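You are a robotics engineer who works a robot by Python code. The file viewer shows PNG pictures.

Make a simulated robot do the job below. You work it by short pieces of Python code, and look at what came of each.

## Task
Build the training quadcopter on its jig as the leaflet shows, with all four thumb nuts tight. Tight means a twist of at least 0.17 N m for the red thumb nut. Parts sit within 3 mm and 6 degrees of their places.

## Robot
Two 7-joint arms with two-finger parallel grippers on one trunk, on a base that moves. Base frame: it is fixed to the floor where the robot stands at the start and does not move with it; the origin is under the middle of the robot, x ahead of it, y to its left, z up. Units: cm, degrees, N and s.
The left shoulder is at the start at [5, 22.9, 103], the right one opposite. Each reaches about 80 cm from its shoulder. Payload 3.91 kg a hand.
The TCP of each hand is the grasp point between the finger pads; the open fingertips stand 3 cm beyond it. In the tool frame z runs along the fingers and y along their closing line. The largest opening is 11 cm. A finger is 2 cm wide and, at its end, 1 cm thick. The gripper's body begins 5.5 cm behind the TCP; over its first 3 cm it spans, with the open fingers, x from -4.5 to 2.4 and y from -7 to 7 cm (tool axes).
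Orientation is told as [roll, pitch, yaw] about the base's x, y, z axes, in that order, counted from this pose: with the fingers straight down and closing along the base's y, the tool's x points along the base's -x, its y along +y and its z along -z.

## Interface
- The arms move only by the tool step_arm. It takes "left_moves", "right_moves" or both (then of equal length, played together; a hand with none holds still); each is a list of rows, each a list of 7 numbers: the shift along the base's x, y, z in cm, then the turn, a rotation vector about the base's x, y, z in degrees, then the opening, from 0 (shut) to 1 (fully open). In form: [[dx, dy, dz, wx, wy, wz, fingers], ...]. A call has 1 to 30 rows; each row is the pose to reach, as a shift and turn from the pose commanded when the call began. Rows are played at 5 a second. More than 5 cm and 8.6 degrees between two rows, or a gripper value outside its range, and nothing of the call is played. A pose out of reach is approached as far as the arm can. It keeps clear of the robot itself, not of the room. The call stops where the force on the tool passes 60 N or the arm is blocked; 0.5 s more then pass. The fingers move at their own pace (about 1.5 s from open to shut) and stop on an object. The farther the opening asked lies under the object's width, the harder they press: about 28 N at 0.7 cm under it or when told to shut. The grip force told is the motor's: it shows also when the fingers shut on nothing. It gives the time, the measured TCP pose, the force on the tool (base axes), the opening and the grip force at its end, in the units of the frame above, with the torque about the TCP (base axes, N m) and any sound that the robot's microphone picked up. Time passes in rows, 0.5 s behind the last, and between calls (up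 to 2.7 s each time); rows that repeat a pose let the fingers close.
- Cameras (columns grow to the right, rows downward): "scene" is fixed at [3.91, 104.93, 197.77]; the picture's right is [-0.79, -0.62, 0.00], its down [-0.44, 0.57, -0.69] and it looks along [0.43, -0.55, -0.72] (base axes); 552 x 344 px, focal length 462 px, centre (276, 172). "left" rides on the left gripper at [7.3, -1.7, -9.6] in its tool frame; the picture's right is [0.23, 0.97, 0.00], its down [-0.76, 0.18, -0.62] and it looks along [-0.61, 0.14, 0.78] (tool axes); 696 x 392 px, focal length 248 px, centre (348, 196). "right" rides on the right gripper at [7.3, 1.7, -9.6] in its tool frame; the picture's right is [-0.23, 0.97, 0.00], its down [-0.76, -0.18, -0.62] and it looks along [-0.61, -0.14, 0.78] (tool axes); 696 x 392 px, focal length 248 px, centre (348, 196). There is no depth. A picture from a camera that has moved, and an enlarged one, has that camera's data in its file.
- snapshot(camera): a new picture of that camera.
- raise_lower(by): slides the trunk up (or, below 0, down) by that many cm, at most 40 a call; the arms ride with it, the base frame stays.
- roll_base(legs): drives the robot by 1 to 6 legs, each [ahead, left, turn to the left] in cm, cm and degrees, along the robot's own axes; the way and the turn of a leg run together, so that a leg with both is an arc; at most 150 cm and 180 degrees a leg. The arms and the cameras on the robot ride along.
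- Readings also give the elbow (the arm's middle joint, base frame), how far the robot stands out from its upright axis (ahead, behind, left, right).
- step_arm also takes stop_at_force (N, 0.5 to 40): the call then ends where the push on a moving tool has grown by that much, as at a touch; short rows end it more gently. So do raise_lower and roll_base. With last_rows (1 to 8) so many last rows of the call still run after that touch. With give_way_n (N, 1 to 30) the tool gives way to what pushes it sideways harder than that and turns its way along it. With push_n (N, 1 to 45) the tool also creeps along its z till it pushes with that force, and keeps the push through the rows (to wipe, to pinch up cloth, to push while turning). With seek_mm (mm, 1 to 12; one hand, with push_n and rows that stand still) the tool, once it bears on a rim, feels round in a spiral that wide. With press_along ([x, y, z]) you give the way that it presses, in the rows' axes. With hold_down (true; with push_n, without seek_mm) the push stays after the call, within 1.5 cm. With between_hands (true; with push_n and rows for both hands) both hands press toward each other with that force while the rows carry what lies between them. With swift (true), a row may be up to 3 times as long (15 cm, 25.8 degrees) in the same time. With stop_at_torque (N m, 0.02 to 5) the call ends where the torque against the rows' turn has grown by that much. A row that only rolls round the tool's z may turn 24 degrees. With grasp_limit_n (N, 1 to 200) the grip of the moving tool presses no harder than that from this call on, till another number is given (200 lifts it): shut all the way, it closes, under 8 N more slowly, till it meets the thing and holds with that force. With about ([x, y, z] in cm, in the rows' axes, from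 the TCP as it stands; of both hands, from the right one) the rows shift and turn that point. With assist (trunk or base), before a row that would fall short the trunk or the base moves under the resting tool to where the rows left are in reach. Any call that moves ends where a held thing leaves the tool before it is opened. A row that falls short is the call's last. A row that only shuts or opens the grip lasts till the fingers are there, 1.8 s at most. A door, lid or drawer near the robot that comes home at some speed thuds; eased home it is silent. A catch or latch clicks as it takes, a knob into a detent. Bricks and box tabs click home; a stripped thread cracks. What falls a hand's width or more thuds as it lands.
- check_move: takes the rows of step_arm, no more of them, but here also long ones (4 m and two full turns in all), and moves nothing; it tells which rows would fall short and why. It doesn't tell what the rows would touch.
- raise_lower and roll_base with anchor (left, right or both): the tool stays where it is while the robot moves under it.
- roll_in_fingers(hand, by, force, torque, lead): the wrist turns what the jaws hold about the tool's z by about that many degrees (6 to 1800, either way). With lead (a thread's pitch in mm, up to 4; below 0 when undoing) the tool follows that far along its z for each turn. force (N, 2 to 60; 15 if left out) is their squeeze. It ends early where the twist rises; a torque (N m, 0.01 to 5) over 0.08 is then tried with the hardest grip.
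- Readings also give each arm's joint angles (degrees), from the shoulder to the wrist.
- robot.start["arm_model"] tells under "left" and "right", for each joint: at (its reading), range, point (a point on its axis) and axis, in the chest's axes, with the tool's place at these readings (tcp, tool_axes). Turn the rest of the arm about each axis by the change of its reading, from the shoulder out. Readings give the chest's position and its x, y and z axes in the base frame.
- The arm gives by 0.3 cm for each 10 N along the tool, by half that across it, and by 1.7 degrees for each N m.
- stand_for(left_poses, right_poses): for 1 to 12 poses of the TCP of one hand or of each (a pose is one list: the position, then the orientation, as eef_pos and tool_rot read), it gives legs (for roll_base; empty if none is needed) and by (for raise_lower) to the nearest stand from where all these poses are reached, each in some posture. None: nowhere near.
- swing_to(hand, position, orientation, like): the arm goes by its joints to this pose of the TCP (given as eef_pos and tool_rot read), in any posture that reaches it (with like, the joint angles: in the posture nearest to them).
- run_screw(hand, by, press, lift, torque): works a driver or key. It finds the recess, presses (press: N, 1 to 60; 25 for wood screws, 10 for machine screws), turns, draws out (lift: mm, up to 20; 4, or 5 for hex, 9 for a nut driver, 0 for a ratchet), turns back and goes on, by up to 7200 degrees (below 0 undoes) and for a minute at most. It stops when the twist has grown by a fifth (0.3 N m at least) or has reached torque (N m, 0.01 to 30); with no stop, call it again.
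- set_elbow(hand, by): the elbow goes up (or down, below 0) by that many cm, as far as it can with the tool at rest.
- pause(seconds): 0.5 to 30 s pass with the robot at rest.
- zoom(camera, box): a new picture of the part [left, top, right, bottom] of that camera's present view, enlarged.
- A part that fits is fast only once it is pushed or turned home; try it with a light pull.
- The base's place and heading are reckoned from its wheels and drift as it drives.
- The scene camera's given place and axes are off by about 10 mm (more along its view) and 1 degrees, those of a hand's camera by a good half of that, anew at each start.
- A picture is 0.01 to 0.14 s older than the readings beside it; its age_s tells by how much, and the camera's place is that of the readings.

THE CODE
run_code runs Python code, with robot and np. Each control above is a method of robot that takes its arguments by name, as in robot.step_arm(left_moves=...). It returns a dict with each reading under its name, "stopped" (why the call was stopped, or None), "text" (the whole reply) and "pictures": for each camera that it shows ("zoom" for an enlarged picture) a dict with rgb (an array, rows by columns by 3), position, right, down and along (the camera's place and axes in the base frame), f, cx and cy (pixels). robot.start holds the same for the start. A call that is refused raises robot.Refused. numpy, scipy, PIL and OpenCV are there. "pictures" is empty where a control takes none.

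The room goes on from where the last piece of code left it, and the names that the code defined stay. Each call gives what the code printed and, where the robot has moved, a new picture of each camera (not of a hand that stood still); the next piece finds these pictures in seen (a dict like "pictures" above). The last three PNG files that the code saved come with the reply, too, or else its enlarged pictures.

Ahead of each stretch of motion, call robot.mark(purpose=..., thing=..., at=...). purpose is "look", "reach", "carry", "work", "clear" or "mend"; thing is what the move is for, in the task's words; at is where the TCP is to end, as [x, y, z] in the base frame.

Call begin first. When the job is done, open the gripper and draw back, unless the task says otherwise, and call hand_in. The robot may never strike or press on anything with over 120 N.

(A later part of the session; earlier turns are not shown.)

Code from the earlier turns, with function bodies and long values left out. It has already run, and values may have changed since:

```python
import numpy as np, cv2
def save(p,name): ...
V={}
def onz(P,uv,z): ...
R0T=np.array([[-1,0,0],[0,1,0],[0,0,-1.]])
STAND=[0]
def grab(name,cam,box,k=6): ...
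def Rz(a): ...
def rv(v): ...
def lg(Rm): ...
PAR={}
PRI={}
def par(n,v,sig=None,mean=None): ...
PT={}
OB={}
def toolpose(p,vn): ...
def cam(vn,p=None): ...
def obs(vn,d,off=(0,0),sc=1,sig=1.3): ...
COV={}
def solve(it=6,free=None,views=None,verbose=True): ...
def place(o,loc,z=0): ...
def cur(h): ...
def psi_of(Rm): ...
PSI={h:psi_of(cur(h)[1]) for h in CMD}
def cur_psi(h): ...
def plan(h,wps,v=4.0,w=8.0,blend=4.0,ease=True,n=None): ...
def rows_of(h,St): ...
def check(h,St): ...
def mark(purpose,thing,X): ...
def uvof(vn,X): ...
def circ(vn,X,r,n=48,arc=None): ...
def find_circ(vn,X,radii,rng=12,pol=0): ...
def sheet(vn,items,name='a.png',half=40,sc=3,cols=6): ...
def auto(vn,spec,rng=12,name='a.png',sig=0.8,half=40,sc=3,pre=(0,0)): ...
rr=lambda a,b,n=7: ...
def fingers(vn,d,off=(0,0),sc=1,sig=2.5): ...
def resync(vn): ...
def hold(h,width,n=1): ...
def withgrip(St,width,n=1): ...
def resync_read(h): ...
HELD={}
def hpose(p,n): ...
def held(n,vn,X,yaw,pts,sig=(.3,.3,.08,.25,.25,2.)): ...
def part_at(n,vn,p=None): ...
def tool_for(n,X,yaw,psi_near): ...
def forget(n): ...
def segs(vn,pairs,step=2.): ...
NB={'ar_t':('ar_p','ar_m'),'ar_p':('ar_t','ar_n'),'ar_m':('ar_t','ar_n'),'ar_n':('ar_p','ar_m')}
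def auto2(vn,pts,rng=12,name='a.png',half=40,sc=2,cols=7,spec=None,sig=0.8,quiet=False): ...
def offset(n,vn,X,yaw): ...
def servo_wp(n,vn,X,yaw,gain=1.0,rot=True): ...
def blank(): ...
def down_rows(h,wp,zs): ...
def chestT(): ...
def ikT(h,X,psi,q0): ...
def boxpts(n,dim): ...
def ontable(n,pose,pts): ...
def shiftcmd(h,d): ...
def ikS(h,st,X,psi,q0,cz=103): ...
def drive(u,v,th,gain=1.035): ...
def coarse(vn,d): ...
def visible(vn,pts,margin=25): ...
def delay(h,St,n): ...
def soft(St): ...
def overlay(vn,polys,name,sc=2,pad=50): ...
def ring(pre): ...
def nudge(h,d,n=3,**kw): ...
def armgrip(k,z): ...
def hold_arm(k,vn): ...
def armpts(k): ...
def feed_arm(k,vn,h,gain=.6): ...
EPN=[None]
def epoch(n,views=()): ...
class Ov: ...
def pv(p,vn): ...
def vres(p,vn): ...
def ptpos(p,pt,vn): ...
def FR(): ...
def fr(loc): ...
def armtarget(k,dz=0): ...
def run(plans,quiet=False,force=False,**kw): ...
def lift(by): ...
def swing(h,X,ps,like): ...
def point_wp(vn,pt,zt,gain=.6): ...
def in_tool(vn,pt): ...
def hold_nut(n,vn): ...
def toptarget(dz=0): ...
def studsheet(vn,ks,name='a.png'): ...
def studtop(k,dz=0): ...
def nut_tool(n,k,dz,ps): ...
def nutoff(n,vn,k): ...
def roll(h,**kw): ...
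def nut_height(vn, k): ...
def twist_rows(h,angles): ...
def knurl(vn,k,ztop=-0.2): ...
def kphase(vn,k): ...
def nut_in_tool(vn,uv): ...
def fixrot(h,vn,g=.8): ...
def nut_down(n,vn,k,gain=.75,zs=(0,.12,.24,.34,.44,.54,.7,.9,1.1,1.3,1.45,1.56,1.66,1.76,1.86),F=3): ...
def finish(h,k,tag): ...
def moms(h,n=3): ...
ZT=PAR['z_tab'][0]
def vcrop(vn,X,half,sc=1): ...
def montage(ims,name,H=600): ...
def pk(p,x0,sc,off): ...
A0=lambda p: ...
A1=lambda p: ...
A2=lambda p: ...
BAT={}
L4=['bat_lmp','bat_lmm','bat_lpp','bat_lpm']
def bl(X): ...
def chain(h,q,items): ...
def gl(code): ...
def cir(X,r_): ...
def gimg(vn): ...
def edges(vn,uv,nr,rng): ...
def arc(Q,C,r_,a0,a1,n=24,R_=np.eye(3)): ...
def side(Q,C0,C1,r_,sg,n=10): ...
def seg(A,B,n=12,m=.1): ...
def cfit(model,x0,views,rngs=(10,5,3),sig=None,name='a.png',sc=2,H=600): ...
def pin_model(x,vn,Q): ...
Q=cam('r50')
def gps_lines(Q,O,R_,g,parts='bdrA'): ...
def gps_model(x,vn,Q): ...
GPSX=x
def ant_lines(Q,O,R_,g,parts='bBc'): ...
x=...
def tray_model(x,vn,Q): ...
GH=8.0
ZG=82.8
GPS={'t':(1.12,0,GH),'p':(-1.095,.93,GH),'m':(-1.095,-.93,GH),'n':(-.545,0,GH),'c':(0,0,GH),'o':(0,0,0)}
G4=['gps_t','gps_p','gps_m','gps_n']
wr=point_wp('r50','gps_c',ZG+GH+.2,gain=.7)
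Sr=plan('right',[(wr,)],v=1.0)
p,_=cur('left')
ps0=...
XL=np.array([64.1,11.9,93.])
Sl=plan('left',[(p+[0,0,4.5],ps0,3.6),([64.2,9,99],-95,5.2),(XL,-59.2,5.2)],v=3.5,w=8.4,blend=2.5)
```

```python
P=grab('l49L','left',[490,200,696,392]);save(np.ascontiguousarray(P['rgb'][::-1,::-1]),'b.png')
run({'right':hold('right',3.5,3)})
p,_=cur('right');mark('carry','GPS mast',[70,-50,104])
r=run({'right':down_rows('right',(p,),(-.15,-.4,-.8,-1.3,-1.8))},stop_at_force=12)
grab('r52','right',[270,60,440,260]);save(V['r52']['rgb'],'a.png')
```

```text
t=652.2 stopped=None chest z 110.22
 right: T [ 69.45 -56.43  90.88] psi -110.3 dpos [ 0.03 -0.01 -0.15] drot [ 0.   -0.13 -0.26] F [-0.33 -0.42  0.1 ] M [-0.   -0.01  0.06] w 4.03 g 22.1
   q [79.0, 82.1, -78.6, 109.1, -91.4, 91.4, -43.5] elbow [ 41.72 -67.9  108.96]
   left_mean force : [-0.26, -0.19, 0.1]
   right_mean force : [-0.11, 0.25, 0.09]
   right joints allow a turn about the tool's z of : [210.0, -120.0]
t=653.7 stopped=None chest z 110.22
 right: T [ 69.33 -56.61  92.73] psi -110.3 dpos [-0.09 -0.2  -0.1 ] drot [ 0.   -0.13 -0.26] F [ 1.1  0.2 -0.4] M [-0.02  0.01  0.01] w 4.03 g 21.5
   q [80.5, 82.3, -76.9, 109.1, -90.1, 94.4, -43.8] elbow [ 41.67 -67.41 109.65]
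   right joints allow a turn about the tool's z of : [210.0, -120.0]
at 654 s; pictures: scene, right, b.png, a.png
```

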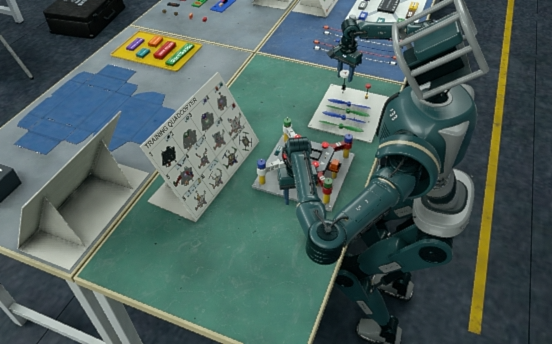

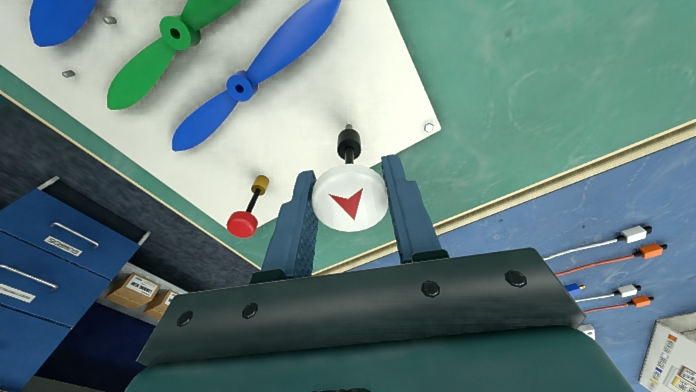

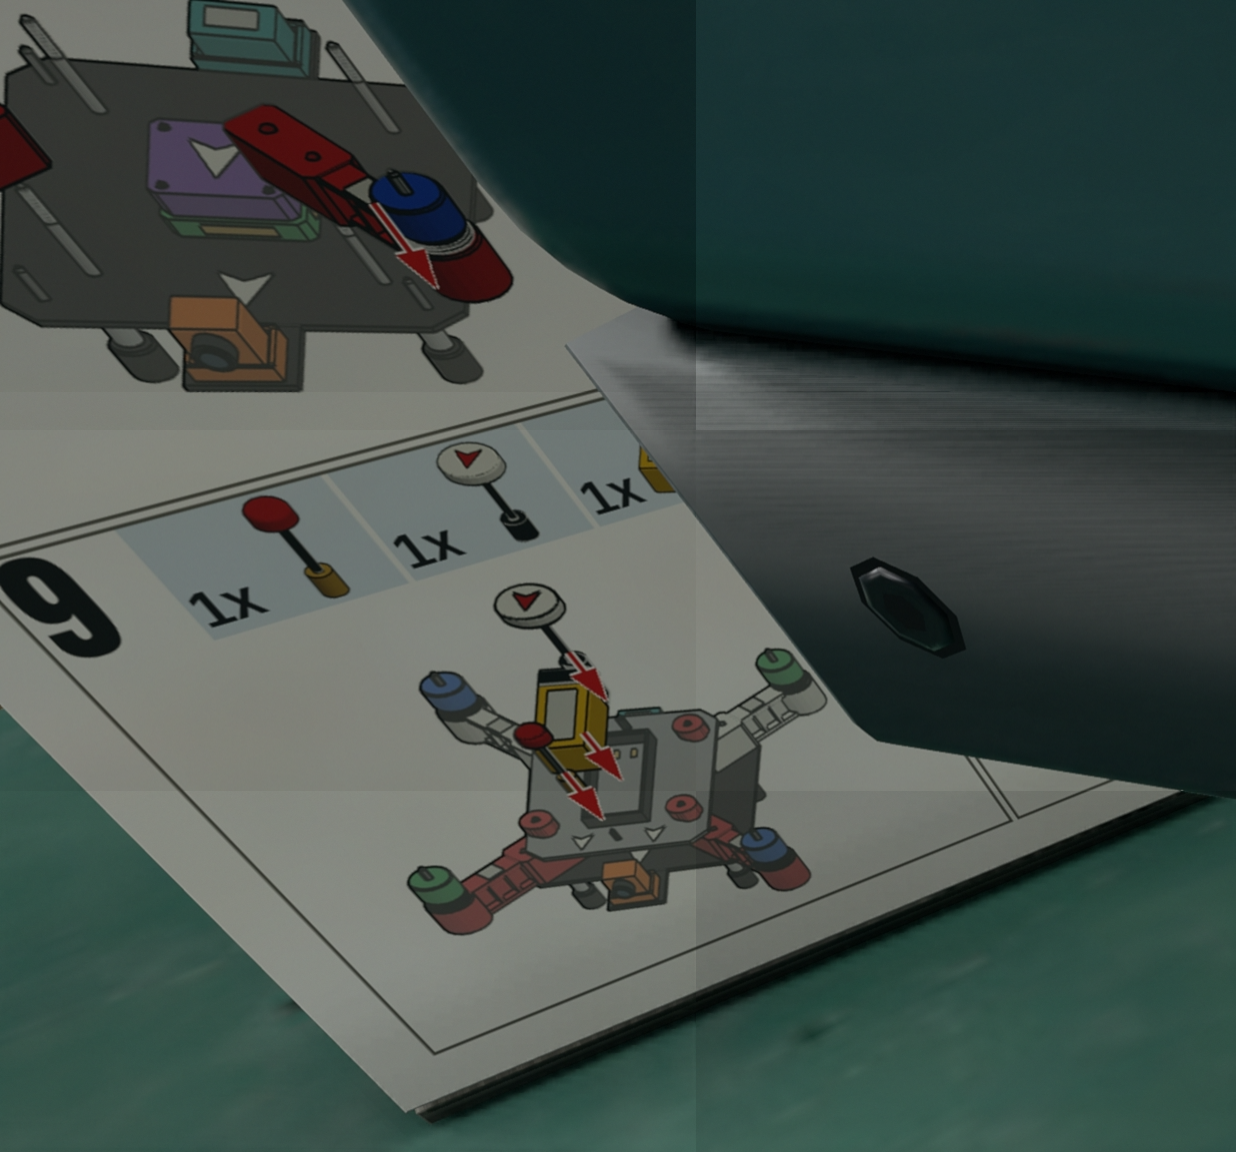

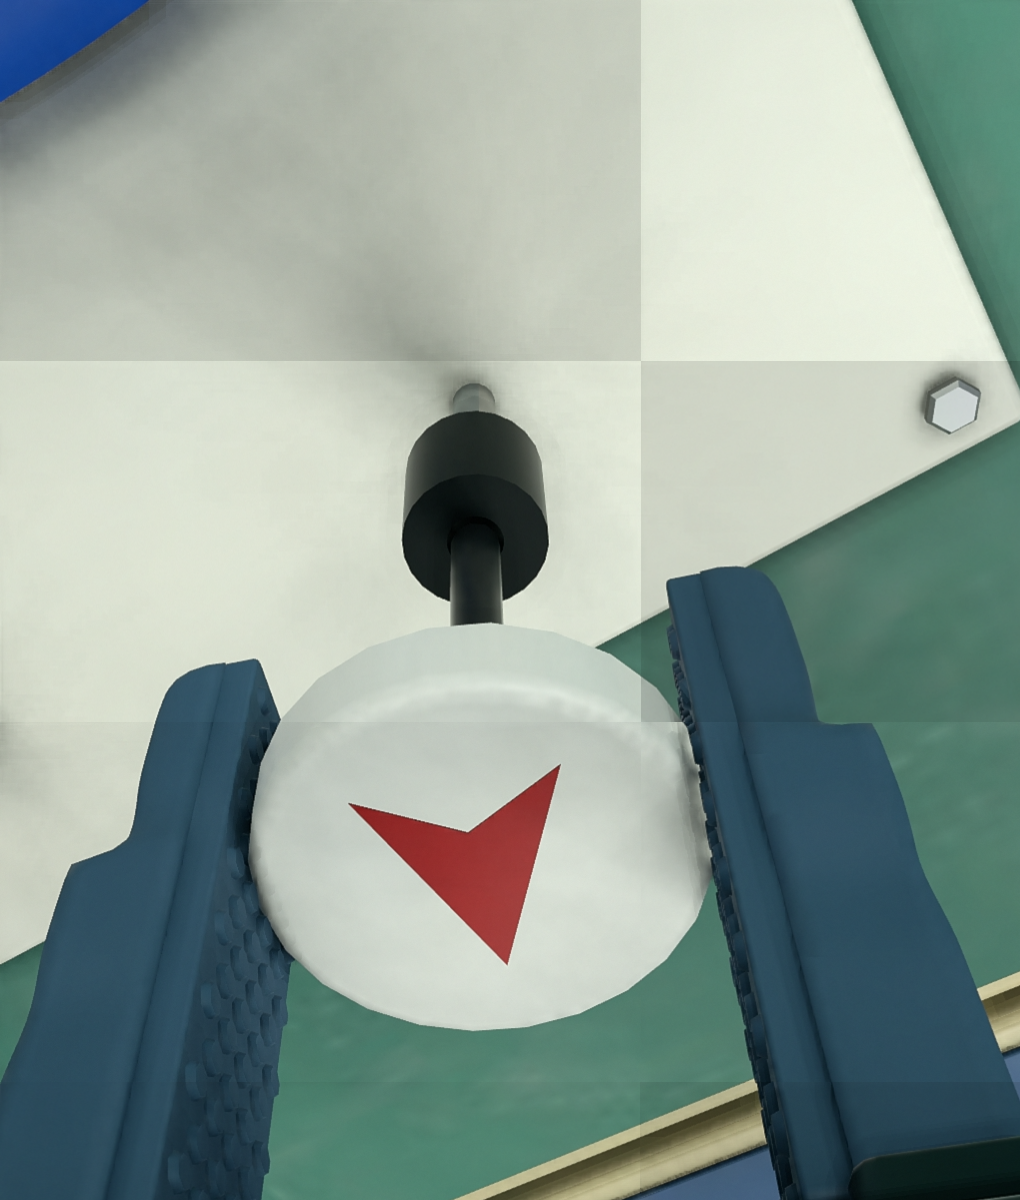

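```python
def fit_held(n,vn,lines,sig=(.3,.3,.06,1.5,1.5,2),rngs=(14,8,4,3),name='a.png',H=600):
    t,Rt=toolpose(PAR,vn);a,B=hpose(PAR,n)
    def model(x,v_,Q): return lines(Q,t+Rt@(a+x[:3]),Rt@rv(x[3:])@B)
    x=cfit(model,np.zeros(6),[vn],rngs,sig=np.array(sig),name=name,H=H)
    HELD[n]=(a+x[:3],rv(x[3:])@B);PAR['h_'+n][:]=0
    a,B=hpose(PAR,n);print(n,'in tool',a,'axis',B[:,2].round(4),'yaw-psi',lg(R0T@B).round(2))
held('gps','r51',ptpos(PAR,'gps_o','r51'),PAR['gps'][2],{},(.3,.3,.08,.25,.25,2.));print(hpose(PAR,'gps')[0])
cam('r52');GG=[.89,1.79,2.13,8.0,1.12,-1.095,.93,-.545]
fit_held('gps','r52',lambda Q,O,R_:gps_lines(Q,O,R_,GG,'bBA'))
p,_=cur('right')
run({'right':plan('right',[([70,-52,103.5],-125)],v=3.5)})
mark('reach','battery',[56,18.8,93])
drive(27.5,-12,8)
grab('l50','left',[130,0,600,260]);save(V['l50']['rgb'][::2,::2],'b.png')
```

```text
[ 0.07 -0.    8.06]
fit [0.01, 0.027, -0.005, -0.015, 0.025, 0.011] median px 0.14 n 96
gps in tool [0.08 0.02 8.05] axis [-0.01 -0.   -1.  ] yaw-psi [0.17 0.38 0.57]
t=655.4 stopped=None chest z 110.21
 right: T [ 70.02 -51.99 103.4 ] psi -125.2 dpos [ 0.02  0.01 -0.1 ] drot [-0.2   0.26 -0.15] F [ 0.11 -0.34  0.4 ] M [ 0.01  0.01 -0.03] w 4.03 g 21.5
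   q [90.8, 73.0, -68.1, 107.7, -82.5, 112.1, -19.3] elbow [ 46.59 -66.47 110.95]
   right joints allow a turn about the tool's z of : [190.0, -150.0]
leg [-3.5266921561883673, 2.508209581187564, 8.31888984670854]
t=656.6 stopped=None chest z 110.25
 left: T [56.54 18.85 92.87] psi -50.7 dpos [ 0.2   0.08 -0.13] drot [ 0.02 -0.19  0.19] F [-0.6   0.07 -0.4 ] M [0.   0.   0.01] w 5.09 g 0.1
   q [88.3, 72.0, -84.2, 132.6, 92.8, -93.5, 2.2] elbow [ 37.06  41.57 110.08]
 right: T [ 71.58 -43.55 103.4 ] psi -116.9 dpos [ 0.11  0.04 -0.1 ] drot [-0.05  0.14 -0.22] F [-0.04  0.22  0.2 ] M [-0.02  0.01 -0.01] w 4.03 g 22.1
   q [90.8, 73.0, -68.1, 107.7, -82.5, 112.1, -19.4] elbow [ 50.29 -61.12 111.02]
chest [ 27.57 -11.91 110.25] 7.7504982997981875
at 657 s; pictures: scene, right, left, a.png, b.png
```

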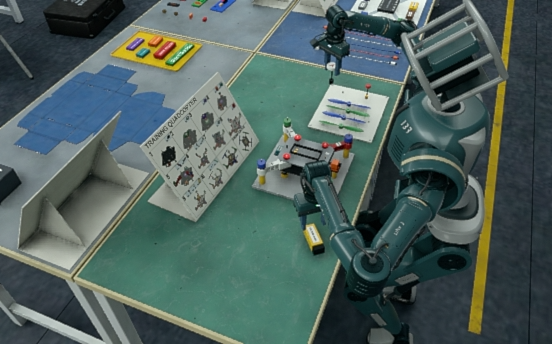

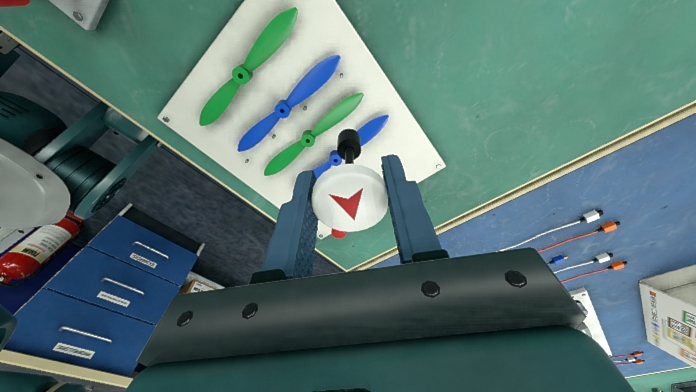

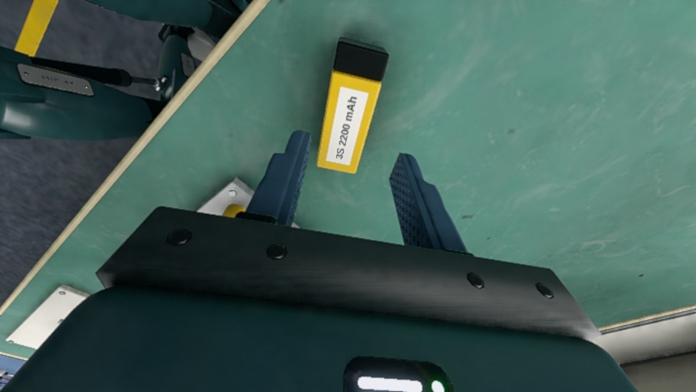

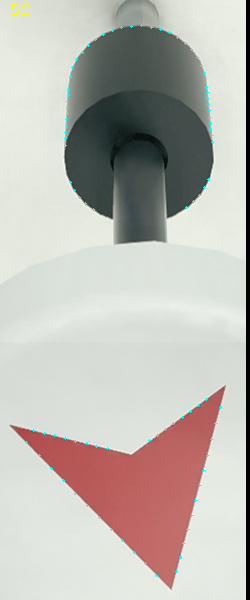

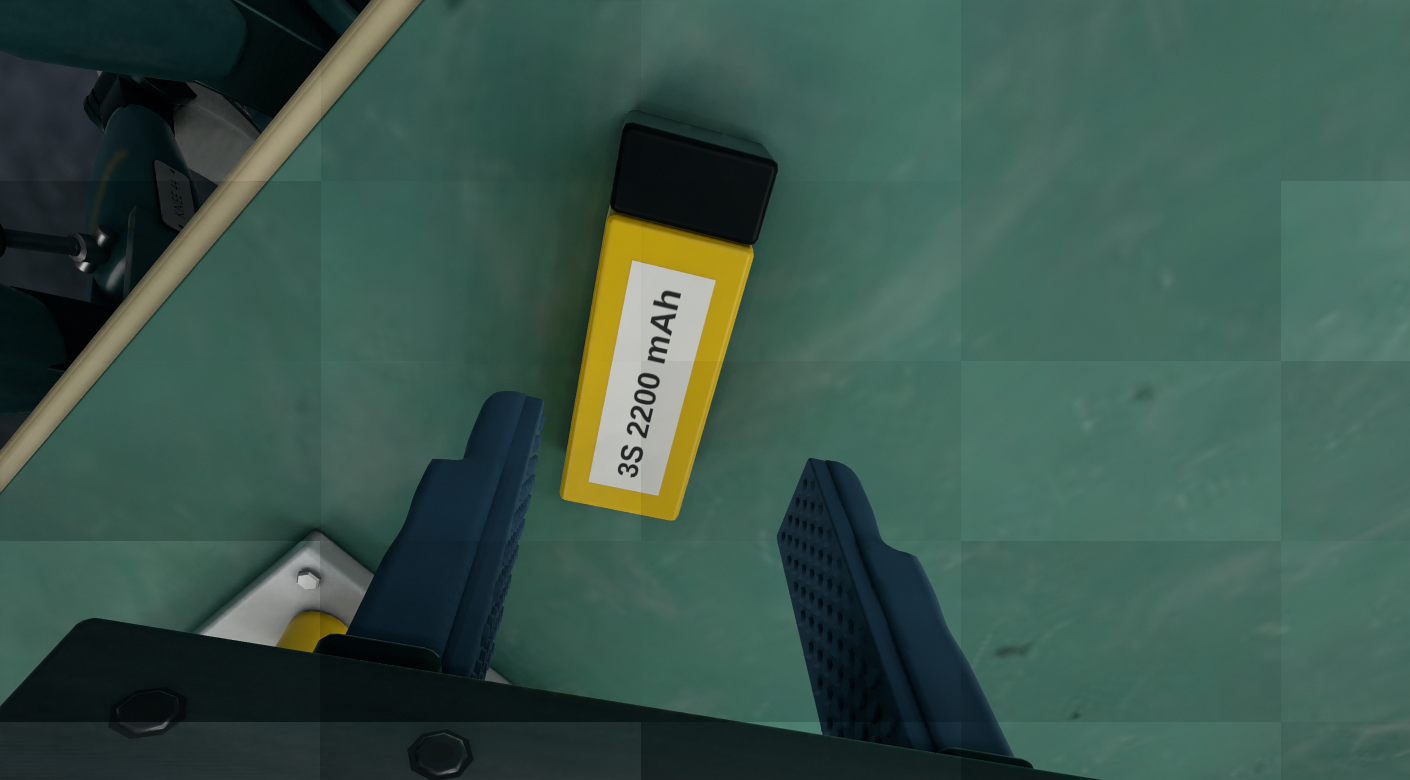

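```python
grab('r53','right',[50,0,480,260])
Qh=cam('l50');print([uvof('l50',ptpos(PAR,k,'l50')).round(0)/2 for k in L4],[k for k in PT if k.startswith('jb_')])
obs('l50',dict(zip(L4,[(589,482),(659,495),(632,261),(715,280)])),sc=.5,sig=2)
solve(3,verbose=0)
auto2('l50',L4+['jb_mp'],rng=10,name='a.png')
auto2('r53',['prop1','prop2','prop3','prop4','tb_mp','tb_pm'],rng=22,name='b.png')
solve(4);print(PAR['st%d'%STAND[0]],COV['st%d'%STAND[0]],chestT()[0],lg(chestT()[1]))
PT['bat_c']=lambda p:place(p['bat'],(0,0,p['batd'][2]),p['z_tab'][0]);print(in_tool('l50','bat_c'),PAR['bat'],PAR['batd'],PAR['batl'],psi_of(toolpose(PAR,'l50')[1]))
```

```text
[array([586.5, 484. ]), array([657. , 498.5]), array([631., 262.]), array([715.5, 283. ])] ['jb_pp', 'jb_pm', 'jb_mp', 'jb_mm']
bat_lmp r0.00 s13 [-1.3,-1.1] | bat_lmm r0.00 s13 [-1.4,-0.7] | bat_lpp r0.00 s15 [0.6,-0.6] | bat_lpm r0.00 s14 [0.2,-0.2] | jb_mp r0.42 s6 [0.9,2.9]
prop1 r0.28 s13 [-9.1,12.1] | prop2 r0.28 s13 [-10.5,11.5] | prop3 r0.28 s16 [-11.5,10.7] | prop4 r0.28 s17 [-12.6,11.0] | tb_mp r0.42 s9 [-4.4,5.1] | tb_pm r0.42 s8 [-19.3,14.3]
l0 27 rms 0.68 [('post_mp', [-1.0, 2.6])]
r51 4 rms 0.30 []
l50 5 rms 0.81 []
r53 6 rms 0.45 []
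[-1.49 -0.62  0.23] [0.05 0.06 0.07] [ 27.5  -11.87 110.25] [-0.02 -0.01  7.54]
[ 0.41 -0.37  8.06] [ 55.95  18.83 129.57] [4.7  1.69 2.83] [-3.93  2.08  1.01] -51.08445400128681
at 657 s; pictures: a.png, b.png
```

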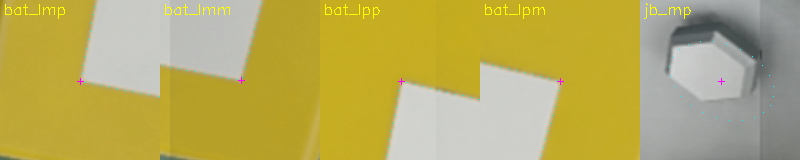

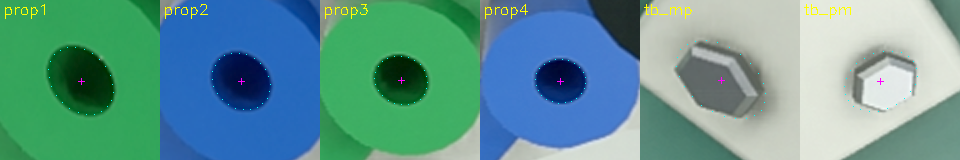

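```python
OB['l50'].pop('jb_mp');solve(3,verbose=0)
wl=point_wp('l50','bat_c',ZT+4.45,gain=.9);t,Rt=toolpose(PAR,'l50');ps=cur_psi('left')+(PAR['bat'][2]-180-psi_of(Rt))
print(wl,ps)
mark('reach','battery',wl)
run({'left':plan('left',[(wl+[0,0,2.5],ps,4.8),(wl,ps,4.8)],v=1.6,blend=1)})
grab('l51','left',[260,0,460,250]);auto2('l51',L4,rng=25,name='a.png');solve(3,verbose=0);print(in_tool('l51','bat_c'),psi_of(toolpose(PAR,'l51')[1]),PAR['bat'])
```

```text
[55.86 18.8  86.56] -50.422853970543464
t=658.5 stopped=None chest z 110.25
 left: T [55.76 18.93 86.4 ] psi -50.4 dpos [-0.09  0.13 -0.16] drot [-0.05 -0.11  0.04] F [0.45 0.49 0.3 ] M [0.03 0.01 0.  ] w 4.81 g 0.1
   q [79.5, 72.8, -89.2, 132.9, 81.8, -85.4, 2.4] elbow [ 36.34  41.49 108.12]
   left joints allow a turn about the tool's z of : [170.0, -170.0]
bat_lmp r0.00 s13 [-13.8,-2.5] | bat_lmm r0.00 s14 [-13.8,-2.4] | bat_lpp r0.00 s13 [-16.5,-3.9] | bat_lpm r0.00 s14 [-16.8,-3.8]
[-0.1  -0.07  1.62] -50.37458352629565 [ 55.95  18.83 129.67]
at 658 s; pictures: scene, left, a.png
```

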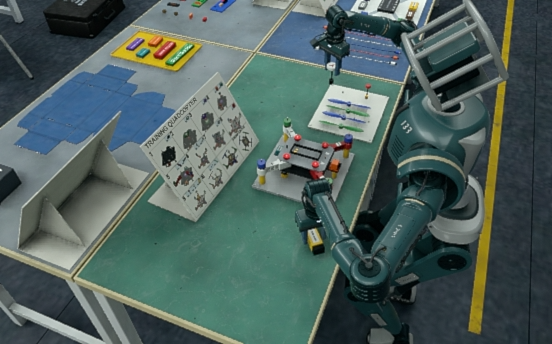

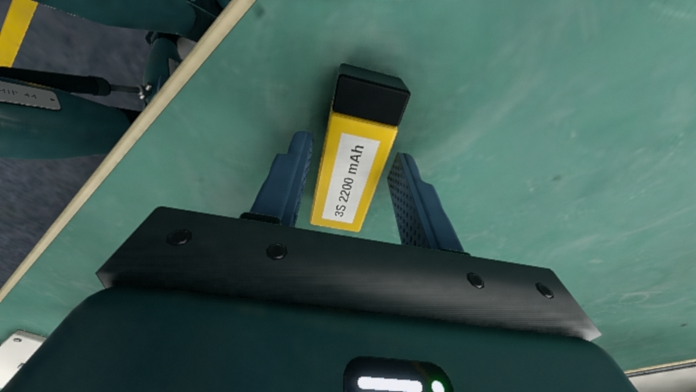

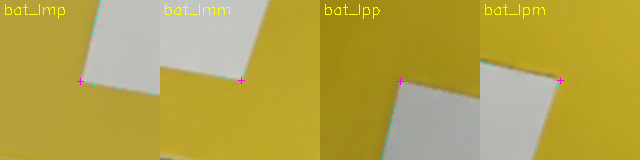

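```python
run({'left':hold('left',2.6,3)})
grab('l52','left',[260,0,460,250])
held('bat','l51',np.r_[PAR['bat'][:2],ZT],PAR['bat'][2],BAT,(.2,.2,.05,.3,.3,1.5))
for k in list(NB):
    if k.startswith('bat_'): NB['T:'+k]=['T:'+j for j in NB[k]]
TL4=['T:'+k for k in L4]
auto2('l52',TL4,rng=22,name='a.png');solve(3,verbose=0);print(hpose(PAR,'bat')[0],PAR['h_bat'])
XB=fr((.03,.035,90.91-PAR['fz'][0]));yB=FR()[2];print(XB,yB)
X,ps,tl=tool_for('bat',XB+[0,0,1.65],yB,-180);print(X,ps,tl)
p,_=cur('left')
St=plan('left',[([p[0]+1.5,p[1]-2,100.3],-62),([X[0],X[1],100.6],ps),(X,ps,None,tl)],v=3.3,w=8.2,blend=3.5)
print(len(St));print(St[:,:4].round(1))
mark('carry','battery',X-[0,0,1.65])
run({'left':soft(St)})
epoch('h')
grab('l53','left',[100,0,620,260]);save(V['l53']['rgb'][::2,::2],'b.png')
```

```text
t=659.6 stopped=None chest z 110.24
 left: T [55.81 18.95 86.39] psi -50.4 dpos [-0.1   0.12 -0.17] drot [-0.05 -0.11  0.04] F [-0.98 -0.13  0.2 ] M [-0.03 -0.01 -0.01] w 3.46 g 23.0
   q [79.4, 72.8, -89.2, 132.9, 81.8, -85.4, 2.4] elbow [ 36.4   41.54 108.12]
   left_mean force : [-0.15, -0.38, 0.09]
   right_mean force : [0.13, -0.08, -0.36]
   left joints allow a turn about the tool's z of : [170.0, -170.0]
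T:bat_lmp r0.00 s13 [4.2,2.3] | T:bat_lmm r0.00 s13 [4.0,2.3] | T:bat_lpp r0.00 s13 [5.4,2.3] | T:bat_lpm r0.00 s13 [5.1,2.3]
[-0.11 -0.    4.45] [-0.01  0.05 -0.01 -0.01 -0.07 -0.  ]
[68.61 -8.37 90.91] 0.013516259246599327
[68.71 -8.41 97.01] -180.0340250175442 [ 0.44 -0.19]
21
[[  56.    18.7   87.7  -51.4]
 [  56.3   18.3   89.9  -53.3]
 [  56.6   17.9   93.2  -56. ]
 [  57.    17.4   96.4  -58.7]
 [  57.6   16.3   99.3  -64.2]
 [  58.4   14.6  100.2  -72.3]
 [  59.2   12.9  100.3  -80.4]
 [  59.9   11.2  100.4  -88.5]
 [  60.7    9.4  100.4  -96.7]
 [  61.5    7.7  100.4 -104.8]
 [  62.3    5.9  100.4 -112.9]
 [  63.1    4.2  100.5 -121. ]
 [  63.8    2.5  100.5 -129.2]
 [  64.6    0.7  100.5 -137.3]
 [  65.4   -1.   100.5 -145.4]
 [  66.2   -2.7  100.5 -153.5]
 [  67.    -4.5  100.6 -161.6]
 [  67.7   -6.2  100.5 -169.8]
 [  68.5   -8.    99.9 -177.9]
 [  68.7   -8.4   98.  -180. ]
 [  68.7   -8.4   97.  -180. ]]
t=664.4 stopped=None chest z 109.9
 left: T [68.84 -8.41 96.95] psi -179.9 dpos [ 0.13  0.01 -0.06] drot [-0.34  0.09  0.12] F [ 0.62 -0.39 -2.2 ] M [ 0.    0.01 -0.02] w 3.46 g 23.7
   q [94.3, 11.7, -84.2, 94.2, 94.6, -96.4, -104.6] elbow [ 59.19  19.95 112.49]
   left joints allow a turn about the tool's z of : [60.0, -280.0]
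at 664 s; pictures: scene, left, a.png, b.png
```

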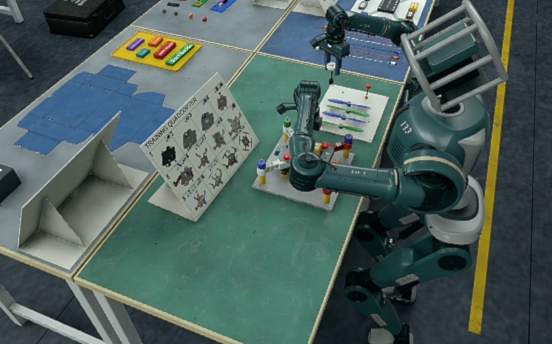

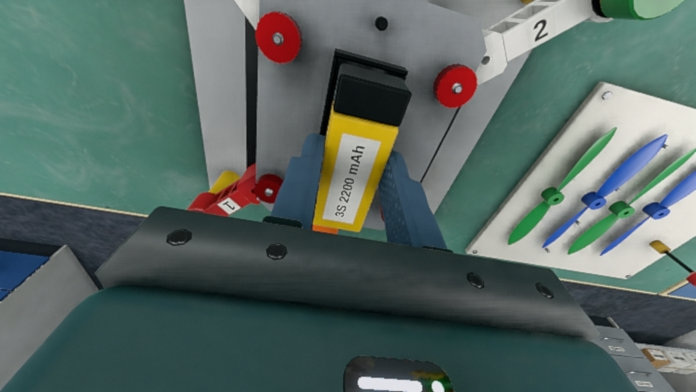

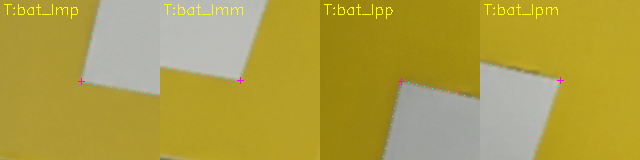

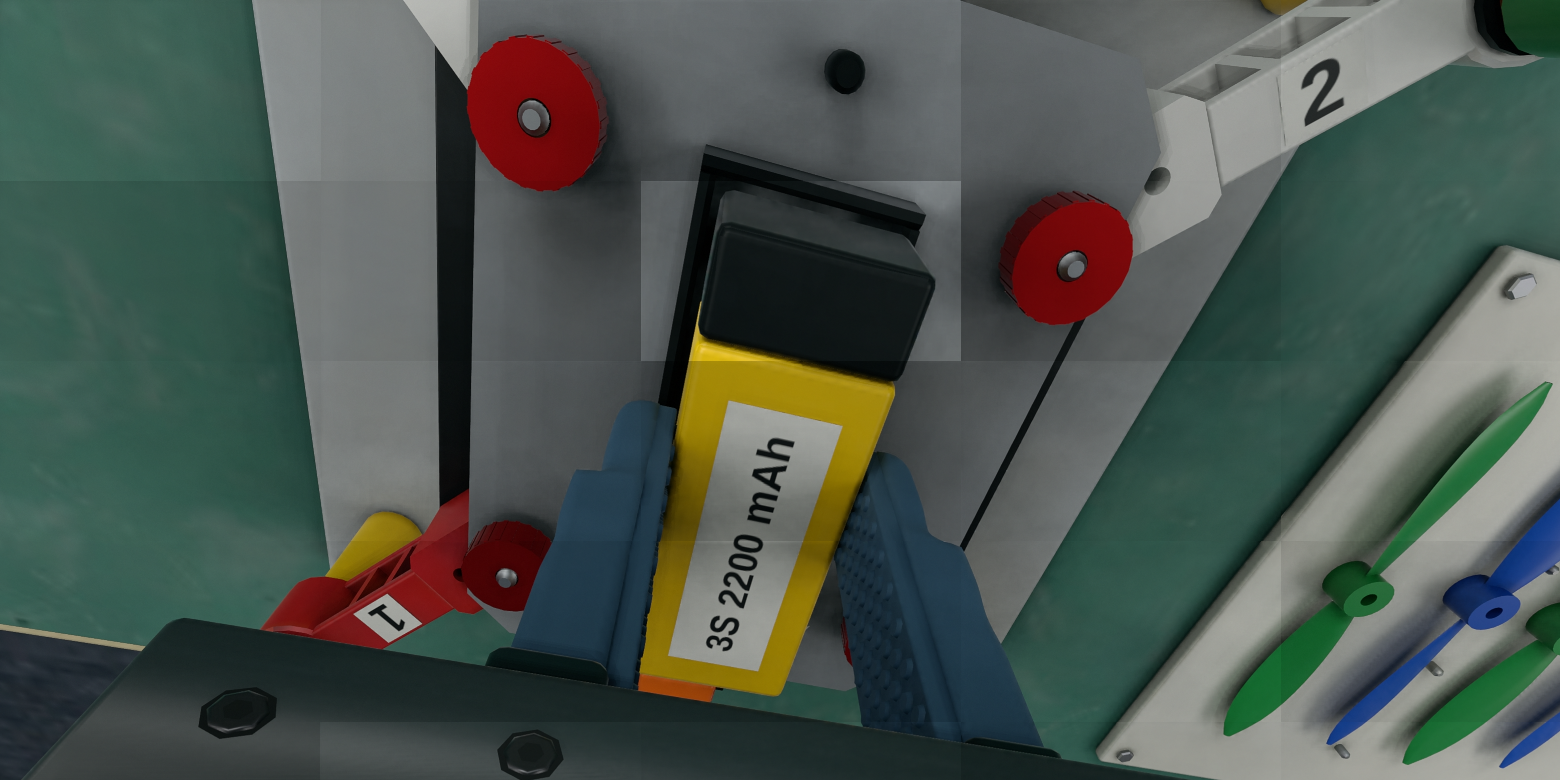

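```python
auto2('l53',TL4+['stud_pp','stud_pm','stud_mp','prop1','prop2'],rng=22,name='a.png',cols=5)
solve(3);XB=fr((.03,.035,90.91-PAR['fz'][0]));yB=FR()[2]
offset('bat','l53',XB,yB);print(PAR['df_h'],PAR['v_l53'],PAR['h_bat'],toolpose(PAR,'l53')[0]-cur('left')[0])
p,B=part_at('bat','l53')
overlay('l53',[[fr((.03+a*5.1,.035+b*2.1,92-PAR['fz'][0])) for a,b in((1,1),(1,-1),(-1,-1),(-1,1),(1,1))],[p+B@np.array([a*4.7,b*1.7,0]) for a,b in((1,1),(1,-1),(-1,-1),(-1,1),(1,1))],cir(fr((6.83,.03,92.1-PAR['fz'][0])),.2)],'b.png',1,40)
```

```text
T:bat_lmp r0.00 s13 [-0.4,0.4] | T:bat_lmm r0.00 s14 [-0.1,0.4] | T:bat_lpp r0.00 s13 [-0.2,0.2] | T:bat_lpm r0.00 s13 [0.1,0.3] | stud_pp r0.15 s13 [2.0,-11.5] | stud_pm r0.15 s12 [1.4,3.5] | stud_mp r0.15 s9 [-8.5,-4.9] | prop1 r0.28 s14 [1.9,-0.5] | prop2 r0.28 s14 [2.3,-0.7]
l51 4 rms 0.22 []
l52 4 rms 0.19 []
l53 9 rms 0.25 []
bat minus target: [ 0.06 -0.13  1.54] rot [-0.35  0.03  0.38]
[-0.    0.01 -0.62] [-0.02 -0.02 -0.03  0.01 -0.02  0.  ] [-0.01  0.05 -0.01 -0.   -0.06  0.01] [ 0.06 -0.07 -0.11]
at 664 s; pictures: a.png, b.png
```

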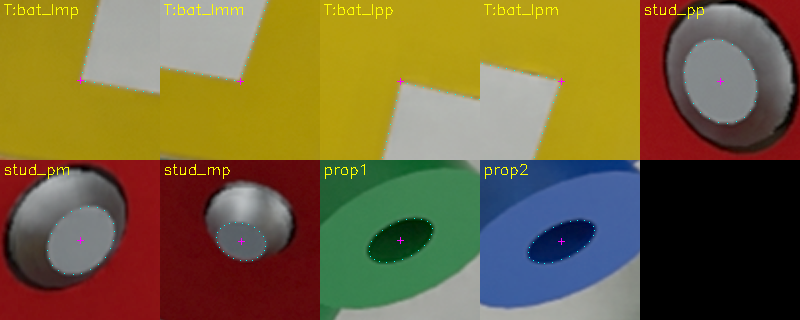

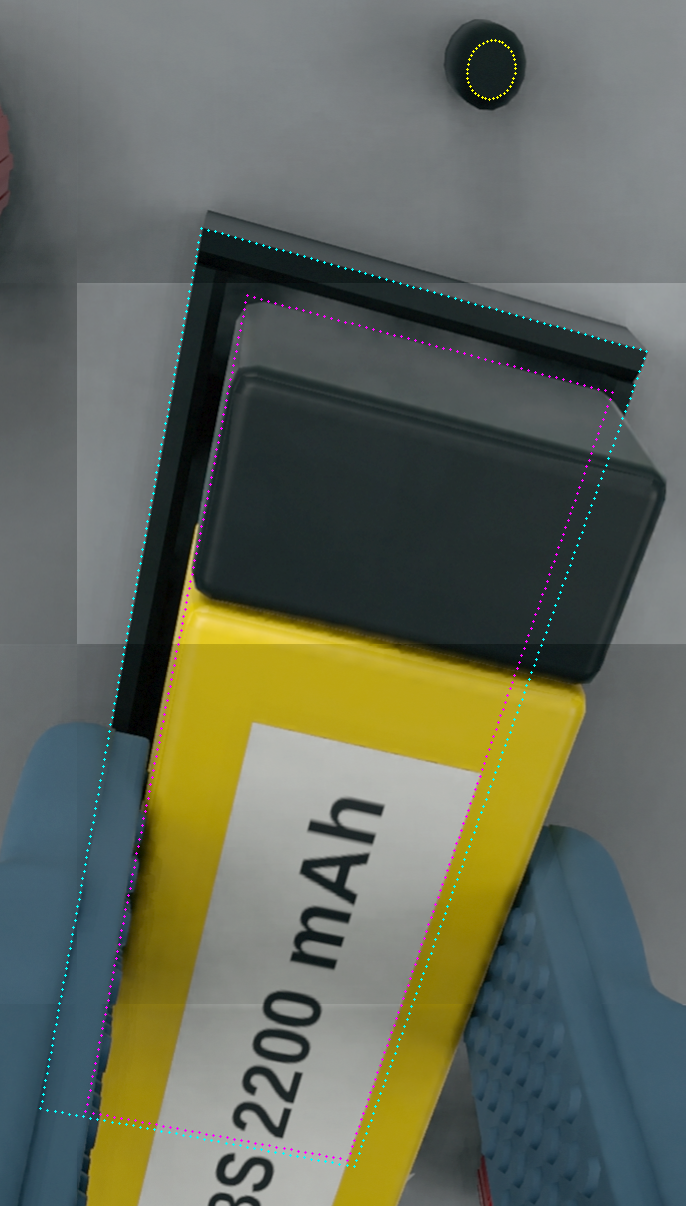

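```python
wp=servo_wp('bat','l53',XB+[0,0,1.35],yB,gain=.85)
r=run({'left':down_rows('left',wp,(0,.15,.35,.6,.85,1.05,1.2,1.32,1.44,1.54,1.64,1.74))},stop_at_force=11)
grab('l54','left',[100,0,620,260]);cam('l54');PAR['v_l54'][:]=PAR['v_l53']
auto2('l54',TL4+['stud_pp','stud_pm','stud_mp','prop1','prop2'],rng=22,name='a.png',cols=5)
solve(3);offset('bat','l54',XB,yB)
```

```text
t=667.1 stopped=stopped in row 11 (left hand): the force on the tool changed by as much as was asked; the commanded pose now lies on the row's line, as far along as the tool got chest z 109.89
 left: T [68.74 -8.35 95.78] psi -179.9 dpos [0. 0. 0.] drot [0. 0. 0.] F [-0.12 -0.07 -0.1 ] M [-0.03 -0.05  0.02] w 3.46 g 23.6
   q [93.3, 11.8, -85.0, 94.5, 93.4, -95.9, -104.5] elbow [ 59.6   19.68 111.62]
   left joints allow a turn about the tool's z of : [60.0, -280.0]
   stopped in row 11 (left hand) : the force on the tool changed by as much as was asked; the commanded pose now lies on the row's line, as far along as the tool got
T:bat_lmp r0.00 s14 [-0.2,0.2] | T:bat_lmm r0.00 s14 [-0.0,0.2] | T:bat_lpp r0.00 s13 [-0.0,0.1] | T:bat_lpm r0.00 s13 [0.1,0.2] | stud_pp r0.15 s13 [0.8,2.0] | stud_pm r0.15 s13 [-2.9,0.9] | stud_mp r0.15 s10 [0.4,-0.3] | prop1 r0.28 s14 [-2.0,-0.9] | prop2 r0.28 s14 [-2.2,-1.3]
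l52 4 rms 0.24 []
l53 9 rms 0.19 []
l54 9 rms 0.16 []
bat minus target: [ 0.04 -0.01  0.44] rot [0.11 0.06 0.39]
at 667 s; pictures: scene, left, a.png
```

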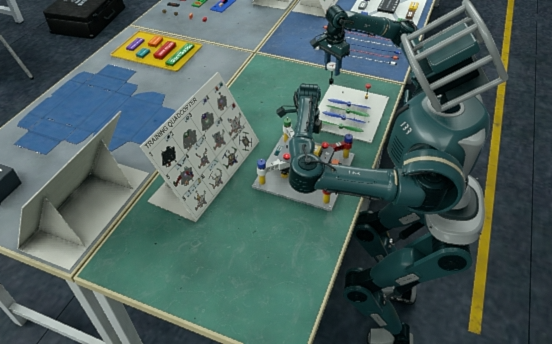

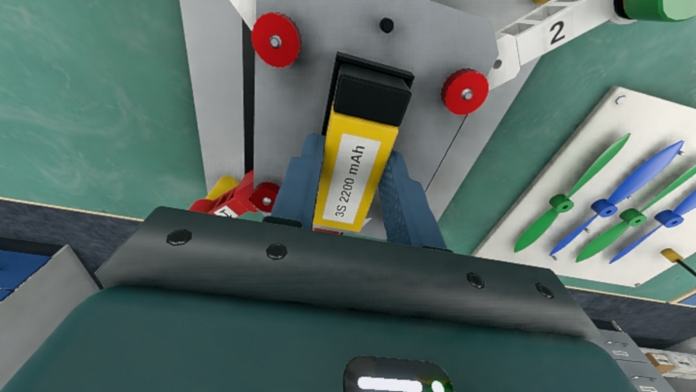

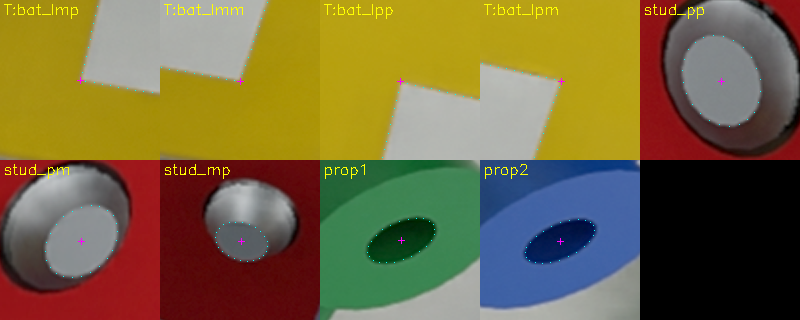

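```python
mark('work','battery',cur('left')[0]-[0,0,.45])
pc,_=cur('left')
r=run({'left':down_rows('left',(pc+[-.02,0,0],None,0),(0.1,.25,.38,.5,.6,.7,.8,.9,1.0))},stop_at_force=20)
grab('l55','left',[100,0,620,260]);cam('l55');PAR['v_l55'][:]=PAR['v_l54']
auto2('l55',TL4+['stud_pp','stud_pm','stud_mp','prop1','prop2'],rng=22,name='a.png',cols=5)
print(r['text'][-300:])
```

```text
t=669.2 stopped=None chest z 109.95
 left: T [68.81 -8.34 95.36] psi 179.5 dpos [0.09 0.01 0.58] drot [ 0.1 -0.1 -0.6] F [ 1.47  0.41 12.8 ] M [-0.1  0.1  0. ] w 3.46 g 23.6
   q [92.7, 11.8, -85.2, 94.6, 92.9, -95.6, -105.0] elbow [ 59.26  19.96 111.36]
   left joints allow a turn about the tool's z of : [60.0, -280.0]
   heard : snap
T:bat_lmp r0.00 s13 [-0.1,0.1] | T:bat_lmm r0.00 s14 [-0.0,0.1] | T:bat_lpp r0.00 s13 [-0.0,0.1] | T:bat_lpm r0.00 s13 [0.1,0.1] | stud_pp r0.15 s14 [-1.2,3.8] | stud_pm r0.15 s13 [-4.7,4.5] | stud_mp r0.15 s10 [-2.4,1.1] | prop1 r0.28 s14 [-4.8,2.4] | prop2 r0.28 s15 [-5.5,2.4]
 about the tool's z of: [60.0, -280.0]
trunk travel left (down, up): [-31.9, 18.4]
robot x, y, heading: [30.89, -2.99, 23.7]
stands out: [51.5, 29.5, 32.5, 58.5]
chest position: [31.25, -2.94, 109.95]
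chest axes: [[0.9154, 0.4024, 0.0007], [-0.4024, 0.9154, 0.0], [-0.0006, -0.0003, 1.0]]
heard: snap
at 669 s; pictures: scene, left, a.png
```

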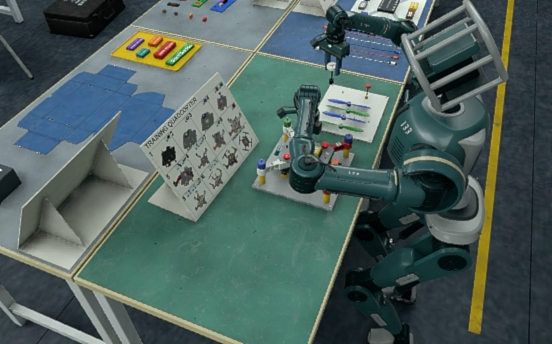

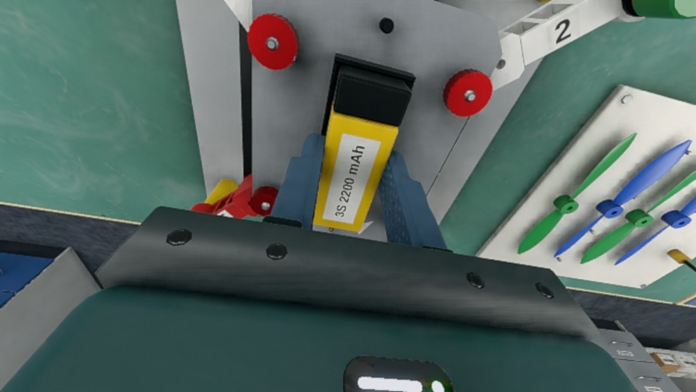

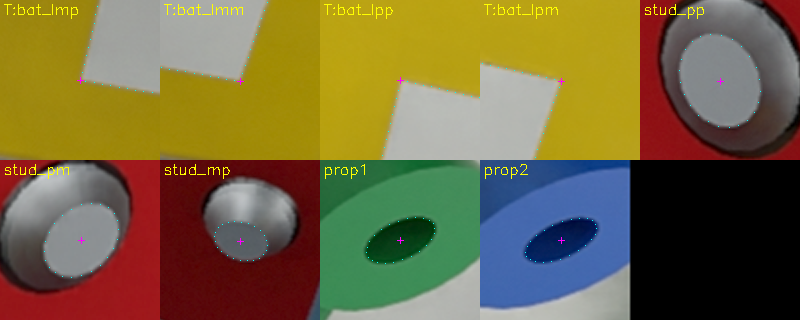

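```python
solve(3,verbose=0);offset('bat','l55',fr((.03,.035,90.91-PAR['fz'][0])),FR()[2])
pc,_=cur('left')
r=run({'left':down_rows('left',(pc,),(-.4,-.7,-.82,-.82,-.82))})
grab('l56','left',[100,0,620,260]);cam('l56');PAR['v_l56'][:]=PAR['v_l55']
auto2('l56',TL4+['stud_pp','stud_pm','stud_mp','prop1','prop2'],rng=22,name=None,quiet=True);solve(3);offset('bat','l56',fr((.03,.035,90.91-PAR['fz'][0])),FR()[2])
```

```text
bat minus target: [ 0.04 -0.01 -0.  ] rot [ 0.12 -0.   -0.1 ]
t=670.3 stopped=None chest z 109.88
 left: T [68.81 -8.34 95.36] psi 179.5 dpos [ 0.09  0.01 -0.24] drot [-0.  -0.1 -0.6] F [ 2.13 -2.7  -4.7 ] M [-0.17 -0.1   0.04] w 3.46 g 23.6
   q [92.8, 11.9, -85.1, 94.8, 92.9, -95.7, -104.9] elbow [ 59.2   20.05 111.32]
   left_mean force : [1.92, -2.0, -4.67]
   right_mean force : [-0.02, -0.13, -0.97]
   left joints allow a turn about the tool's z of : [60.0, -280.0]
l54 9 rms 0.12 []
l55 9 rms 0.10 []
l56 9 rms 0.09 []
bat minus target: [ 0.04 -0.01 -0.  ] rot [ 0.09  0.01 -0.1 ]
at 670 s; pictures: scene, 2319_zoom.png, 2320_zoom.png, 2321_zoom.png
```

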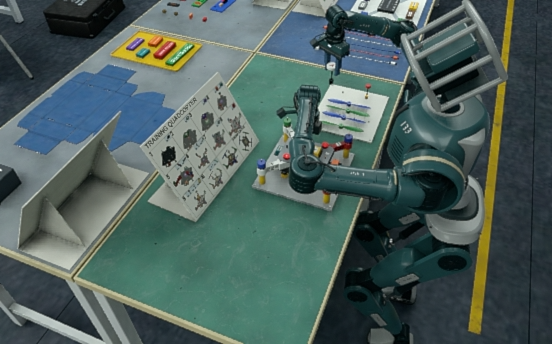

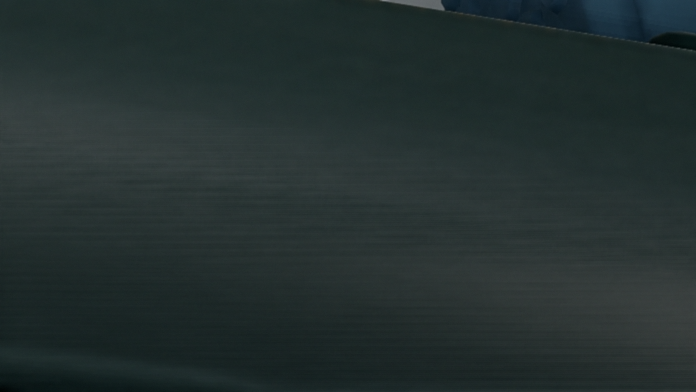

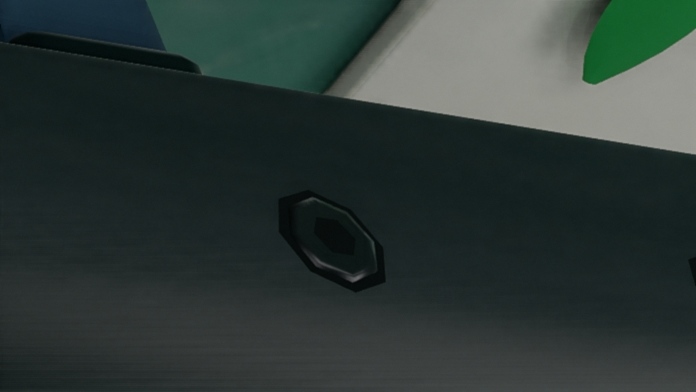

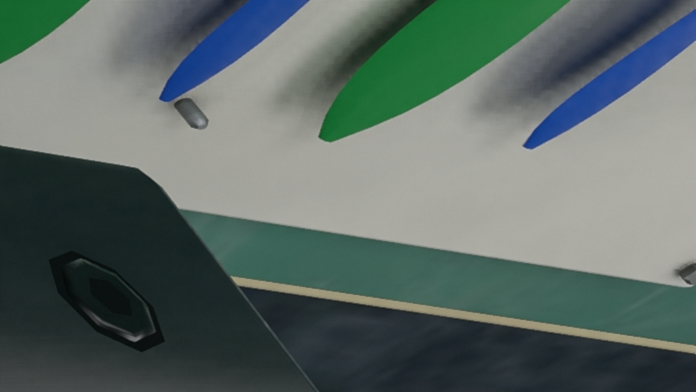

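```python
p,_=cur('left');mark('clear','battery',[52,33,101])
run({'left':plan('left',[(p-[0,0,.2],None,4.8)],n=1)},quiet=True)
p,_=cur('left')
Sl=plan('left',[(p+[0,0,6],None),([52,33,101],-140)],v=4.5,blend=3)
ZP=90.91-PAR['fz'][0]
XGp=lambda dz=0:fr((6.83,.03,ZP+dz))
X,ps,tl=tool_for('gps',XGp(1.7),180+FR()[2],-180);print(X,ps,tl)
Sr=delay('right',plan('right',[([X[0],X[1],103.6],ps),(X,ps,None,tl)],v=3.5,blend=3),4)
print(len(Sl),len(Sr),check('left',Sl),check('right',Sr))
assert 'every row' in check('right',Sr) and 'every row' in check('left',Sl)
mark('carry','GPS mast',X-[0,0,1.7])
run({'left':Sl,'right':soft(Sr)})
epoch('i');PRI['df_i']=(PAR['df_h'].copy(),np.array([.03,.03,.25]));PAR['df_i'][:]=PAR['df_h']
grab('r54','right',[60,0,640,260]);save(V['r54']['rgb'][::2,::2],'b.png')
```

```text
[ 75.38  -8.38 100.66] -180.8569302148688 [0.17 0.38]
13 17 every row is in reach right hand would fall short: row 14, 15, 16, 17 (row 14: the arm would meet the other arm; short by 3.5 cm and 7.0 degrees; the last pose is in reach with the trunk moved by -15.0 cm; with assist the robot looks for a place from which the rows are in reach)
Traceback (most recent call last):
  File "code154", line 10, in <module>
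    assert 'every row' in check('right',Sr) and 'every row' in check('left',Sl)
           ^^^^^^^^^^^^^^^^^^^^^^^^^^^^^^^^^^^^^^^^^^^^^^^^^^^^^^^^^^^^^^^^^^^^
AssertionError
at 671 s; pictures: scene, left
```

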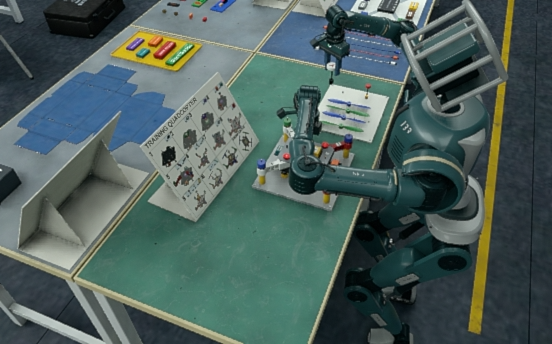

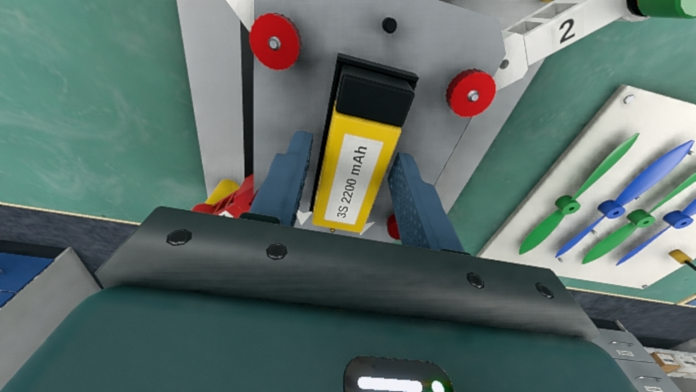

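```python
def check2(pl):
    N=max(len(s) for s in pl.values());return robot.check_move(**{h+'_moves':rows_of(h,np.vstack([s]+[s[-1:]]*(N-len(s)))) for h,s in pl.items()})['text']
pl={'left':Sl,'right':soft(Sr)};t=check2(pl);print(t);assert 'every row' in t
mark('carry','GPS mast',X-[0,0,1.7])
run(pl)
def epoch2(n):
    old=EPN[0];epoch(n);PRI['df_'+n]=(PAR[old].copy(),np.array([.03,.03,.25]));PAR['df_'+n][:]=PAR[old]
epoch2('i')
grab('r54','right',[60,0,640,260]);save(V['r54']['rgb'][::2,::2],'b.png')
```

```text
every row is in reach
t=675.2 stopped=None chest z 109.87
 left: T [ 52.01  32.84 101.16] psi -140.4 dpos [ 0.01 -0.16  0.16] drot [ 0.22  0.08 -0.4 ] F [ 1.03 -0.4  -0.4 ] M [ 0.02  0.02 -0.02] w 4.88 g 0.0
   q [94.4, 93.8, -73.0, 123.0, 101.3, -108.4, -117.1] elbow [ 25.06  42.25 110.32]
 right: T [ 75.38  -8.41 100.33] psi 179.2 dpos [ 0.   -0.02 -0.33] drot [0.13 0.02 0.05] F [-0.2   0.37  0.5 ] M [ 0.01 -0.   -0.05] w 4.03 g 22.4
   q [101.2, 16.5, -88.2, 83.1, -79.4, 96.1, 75.8] elbow [ 65.95 -36.95 115.89]
   left joints allow a turn about the tool's z of : [50.0, -290.0]
   right joints allow a turn about the tool's z of : [100.0, -240.0]
at 675 s; pictures: scene, right, left, b.png
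```

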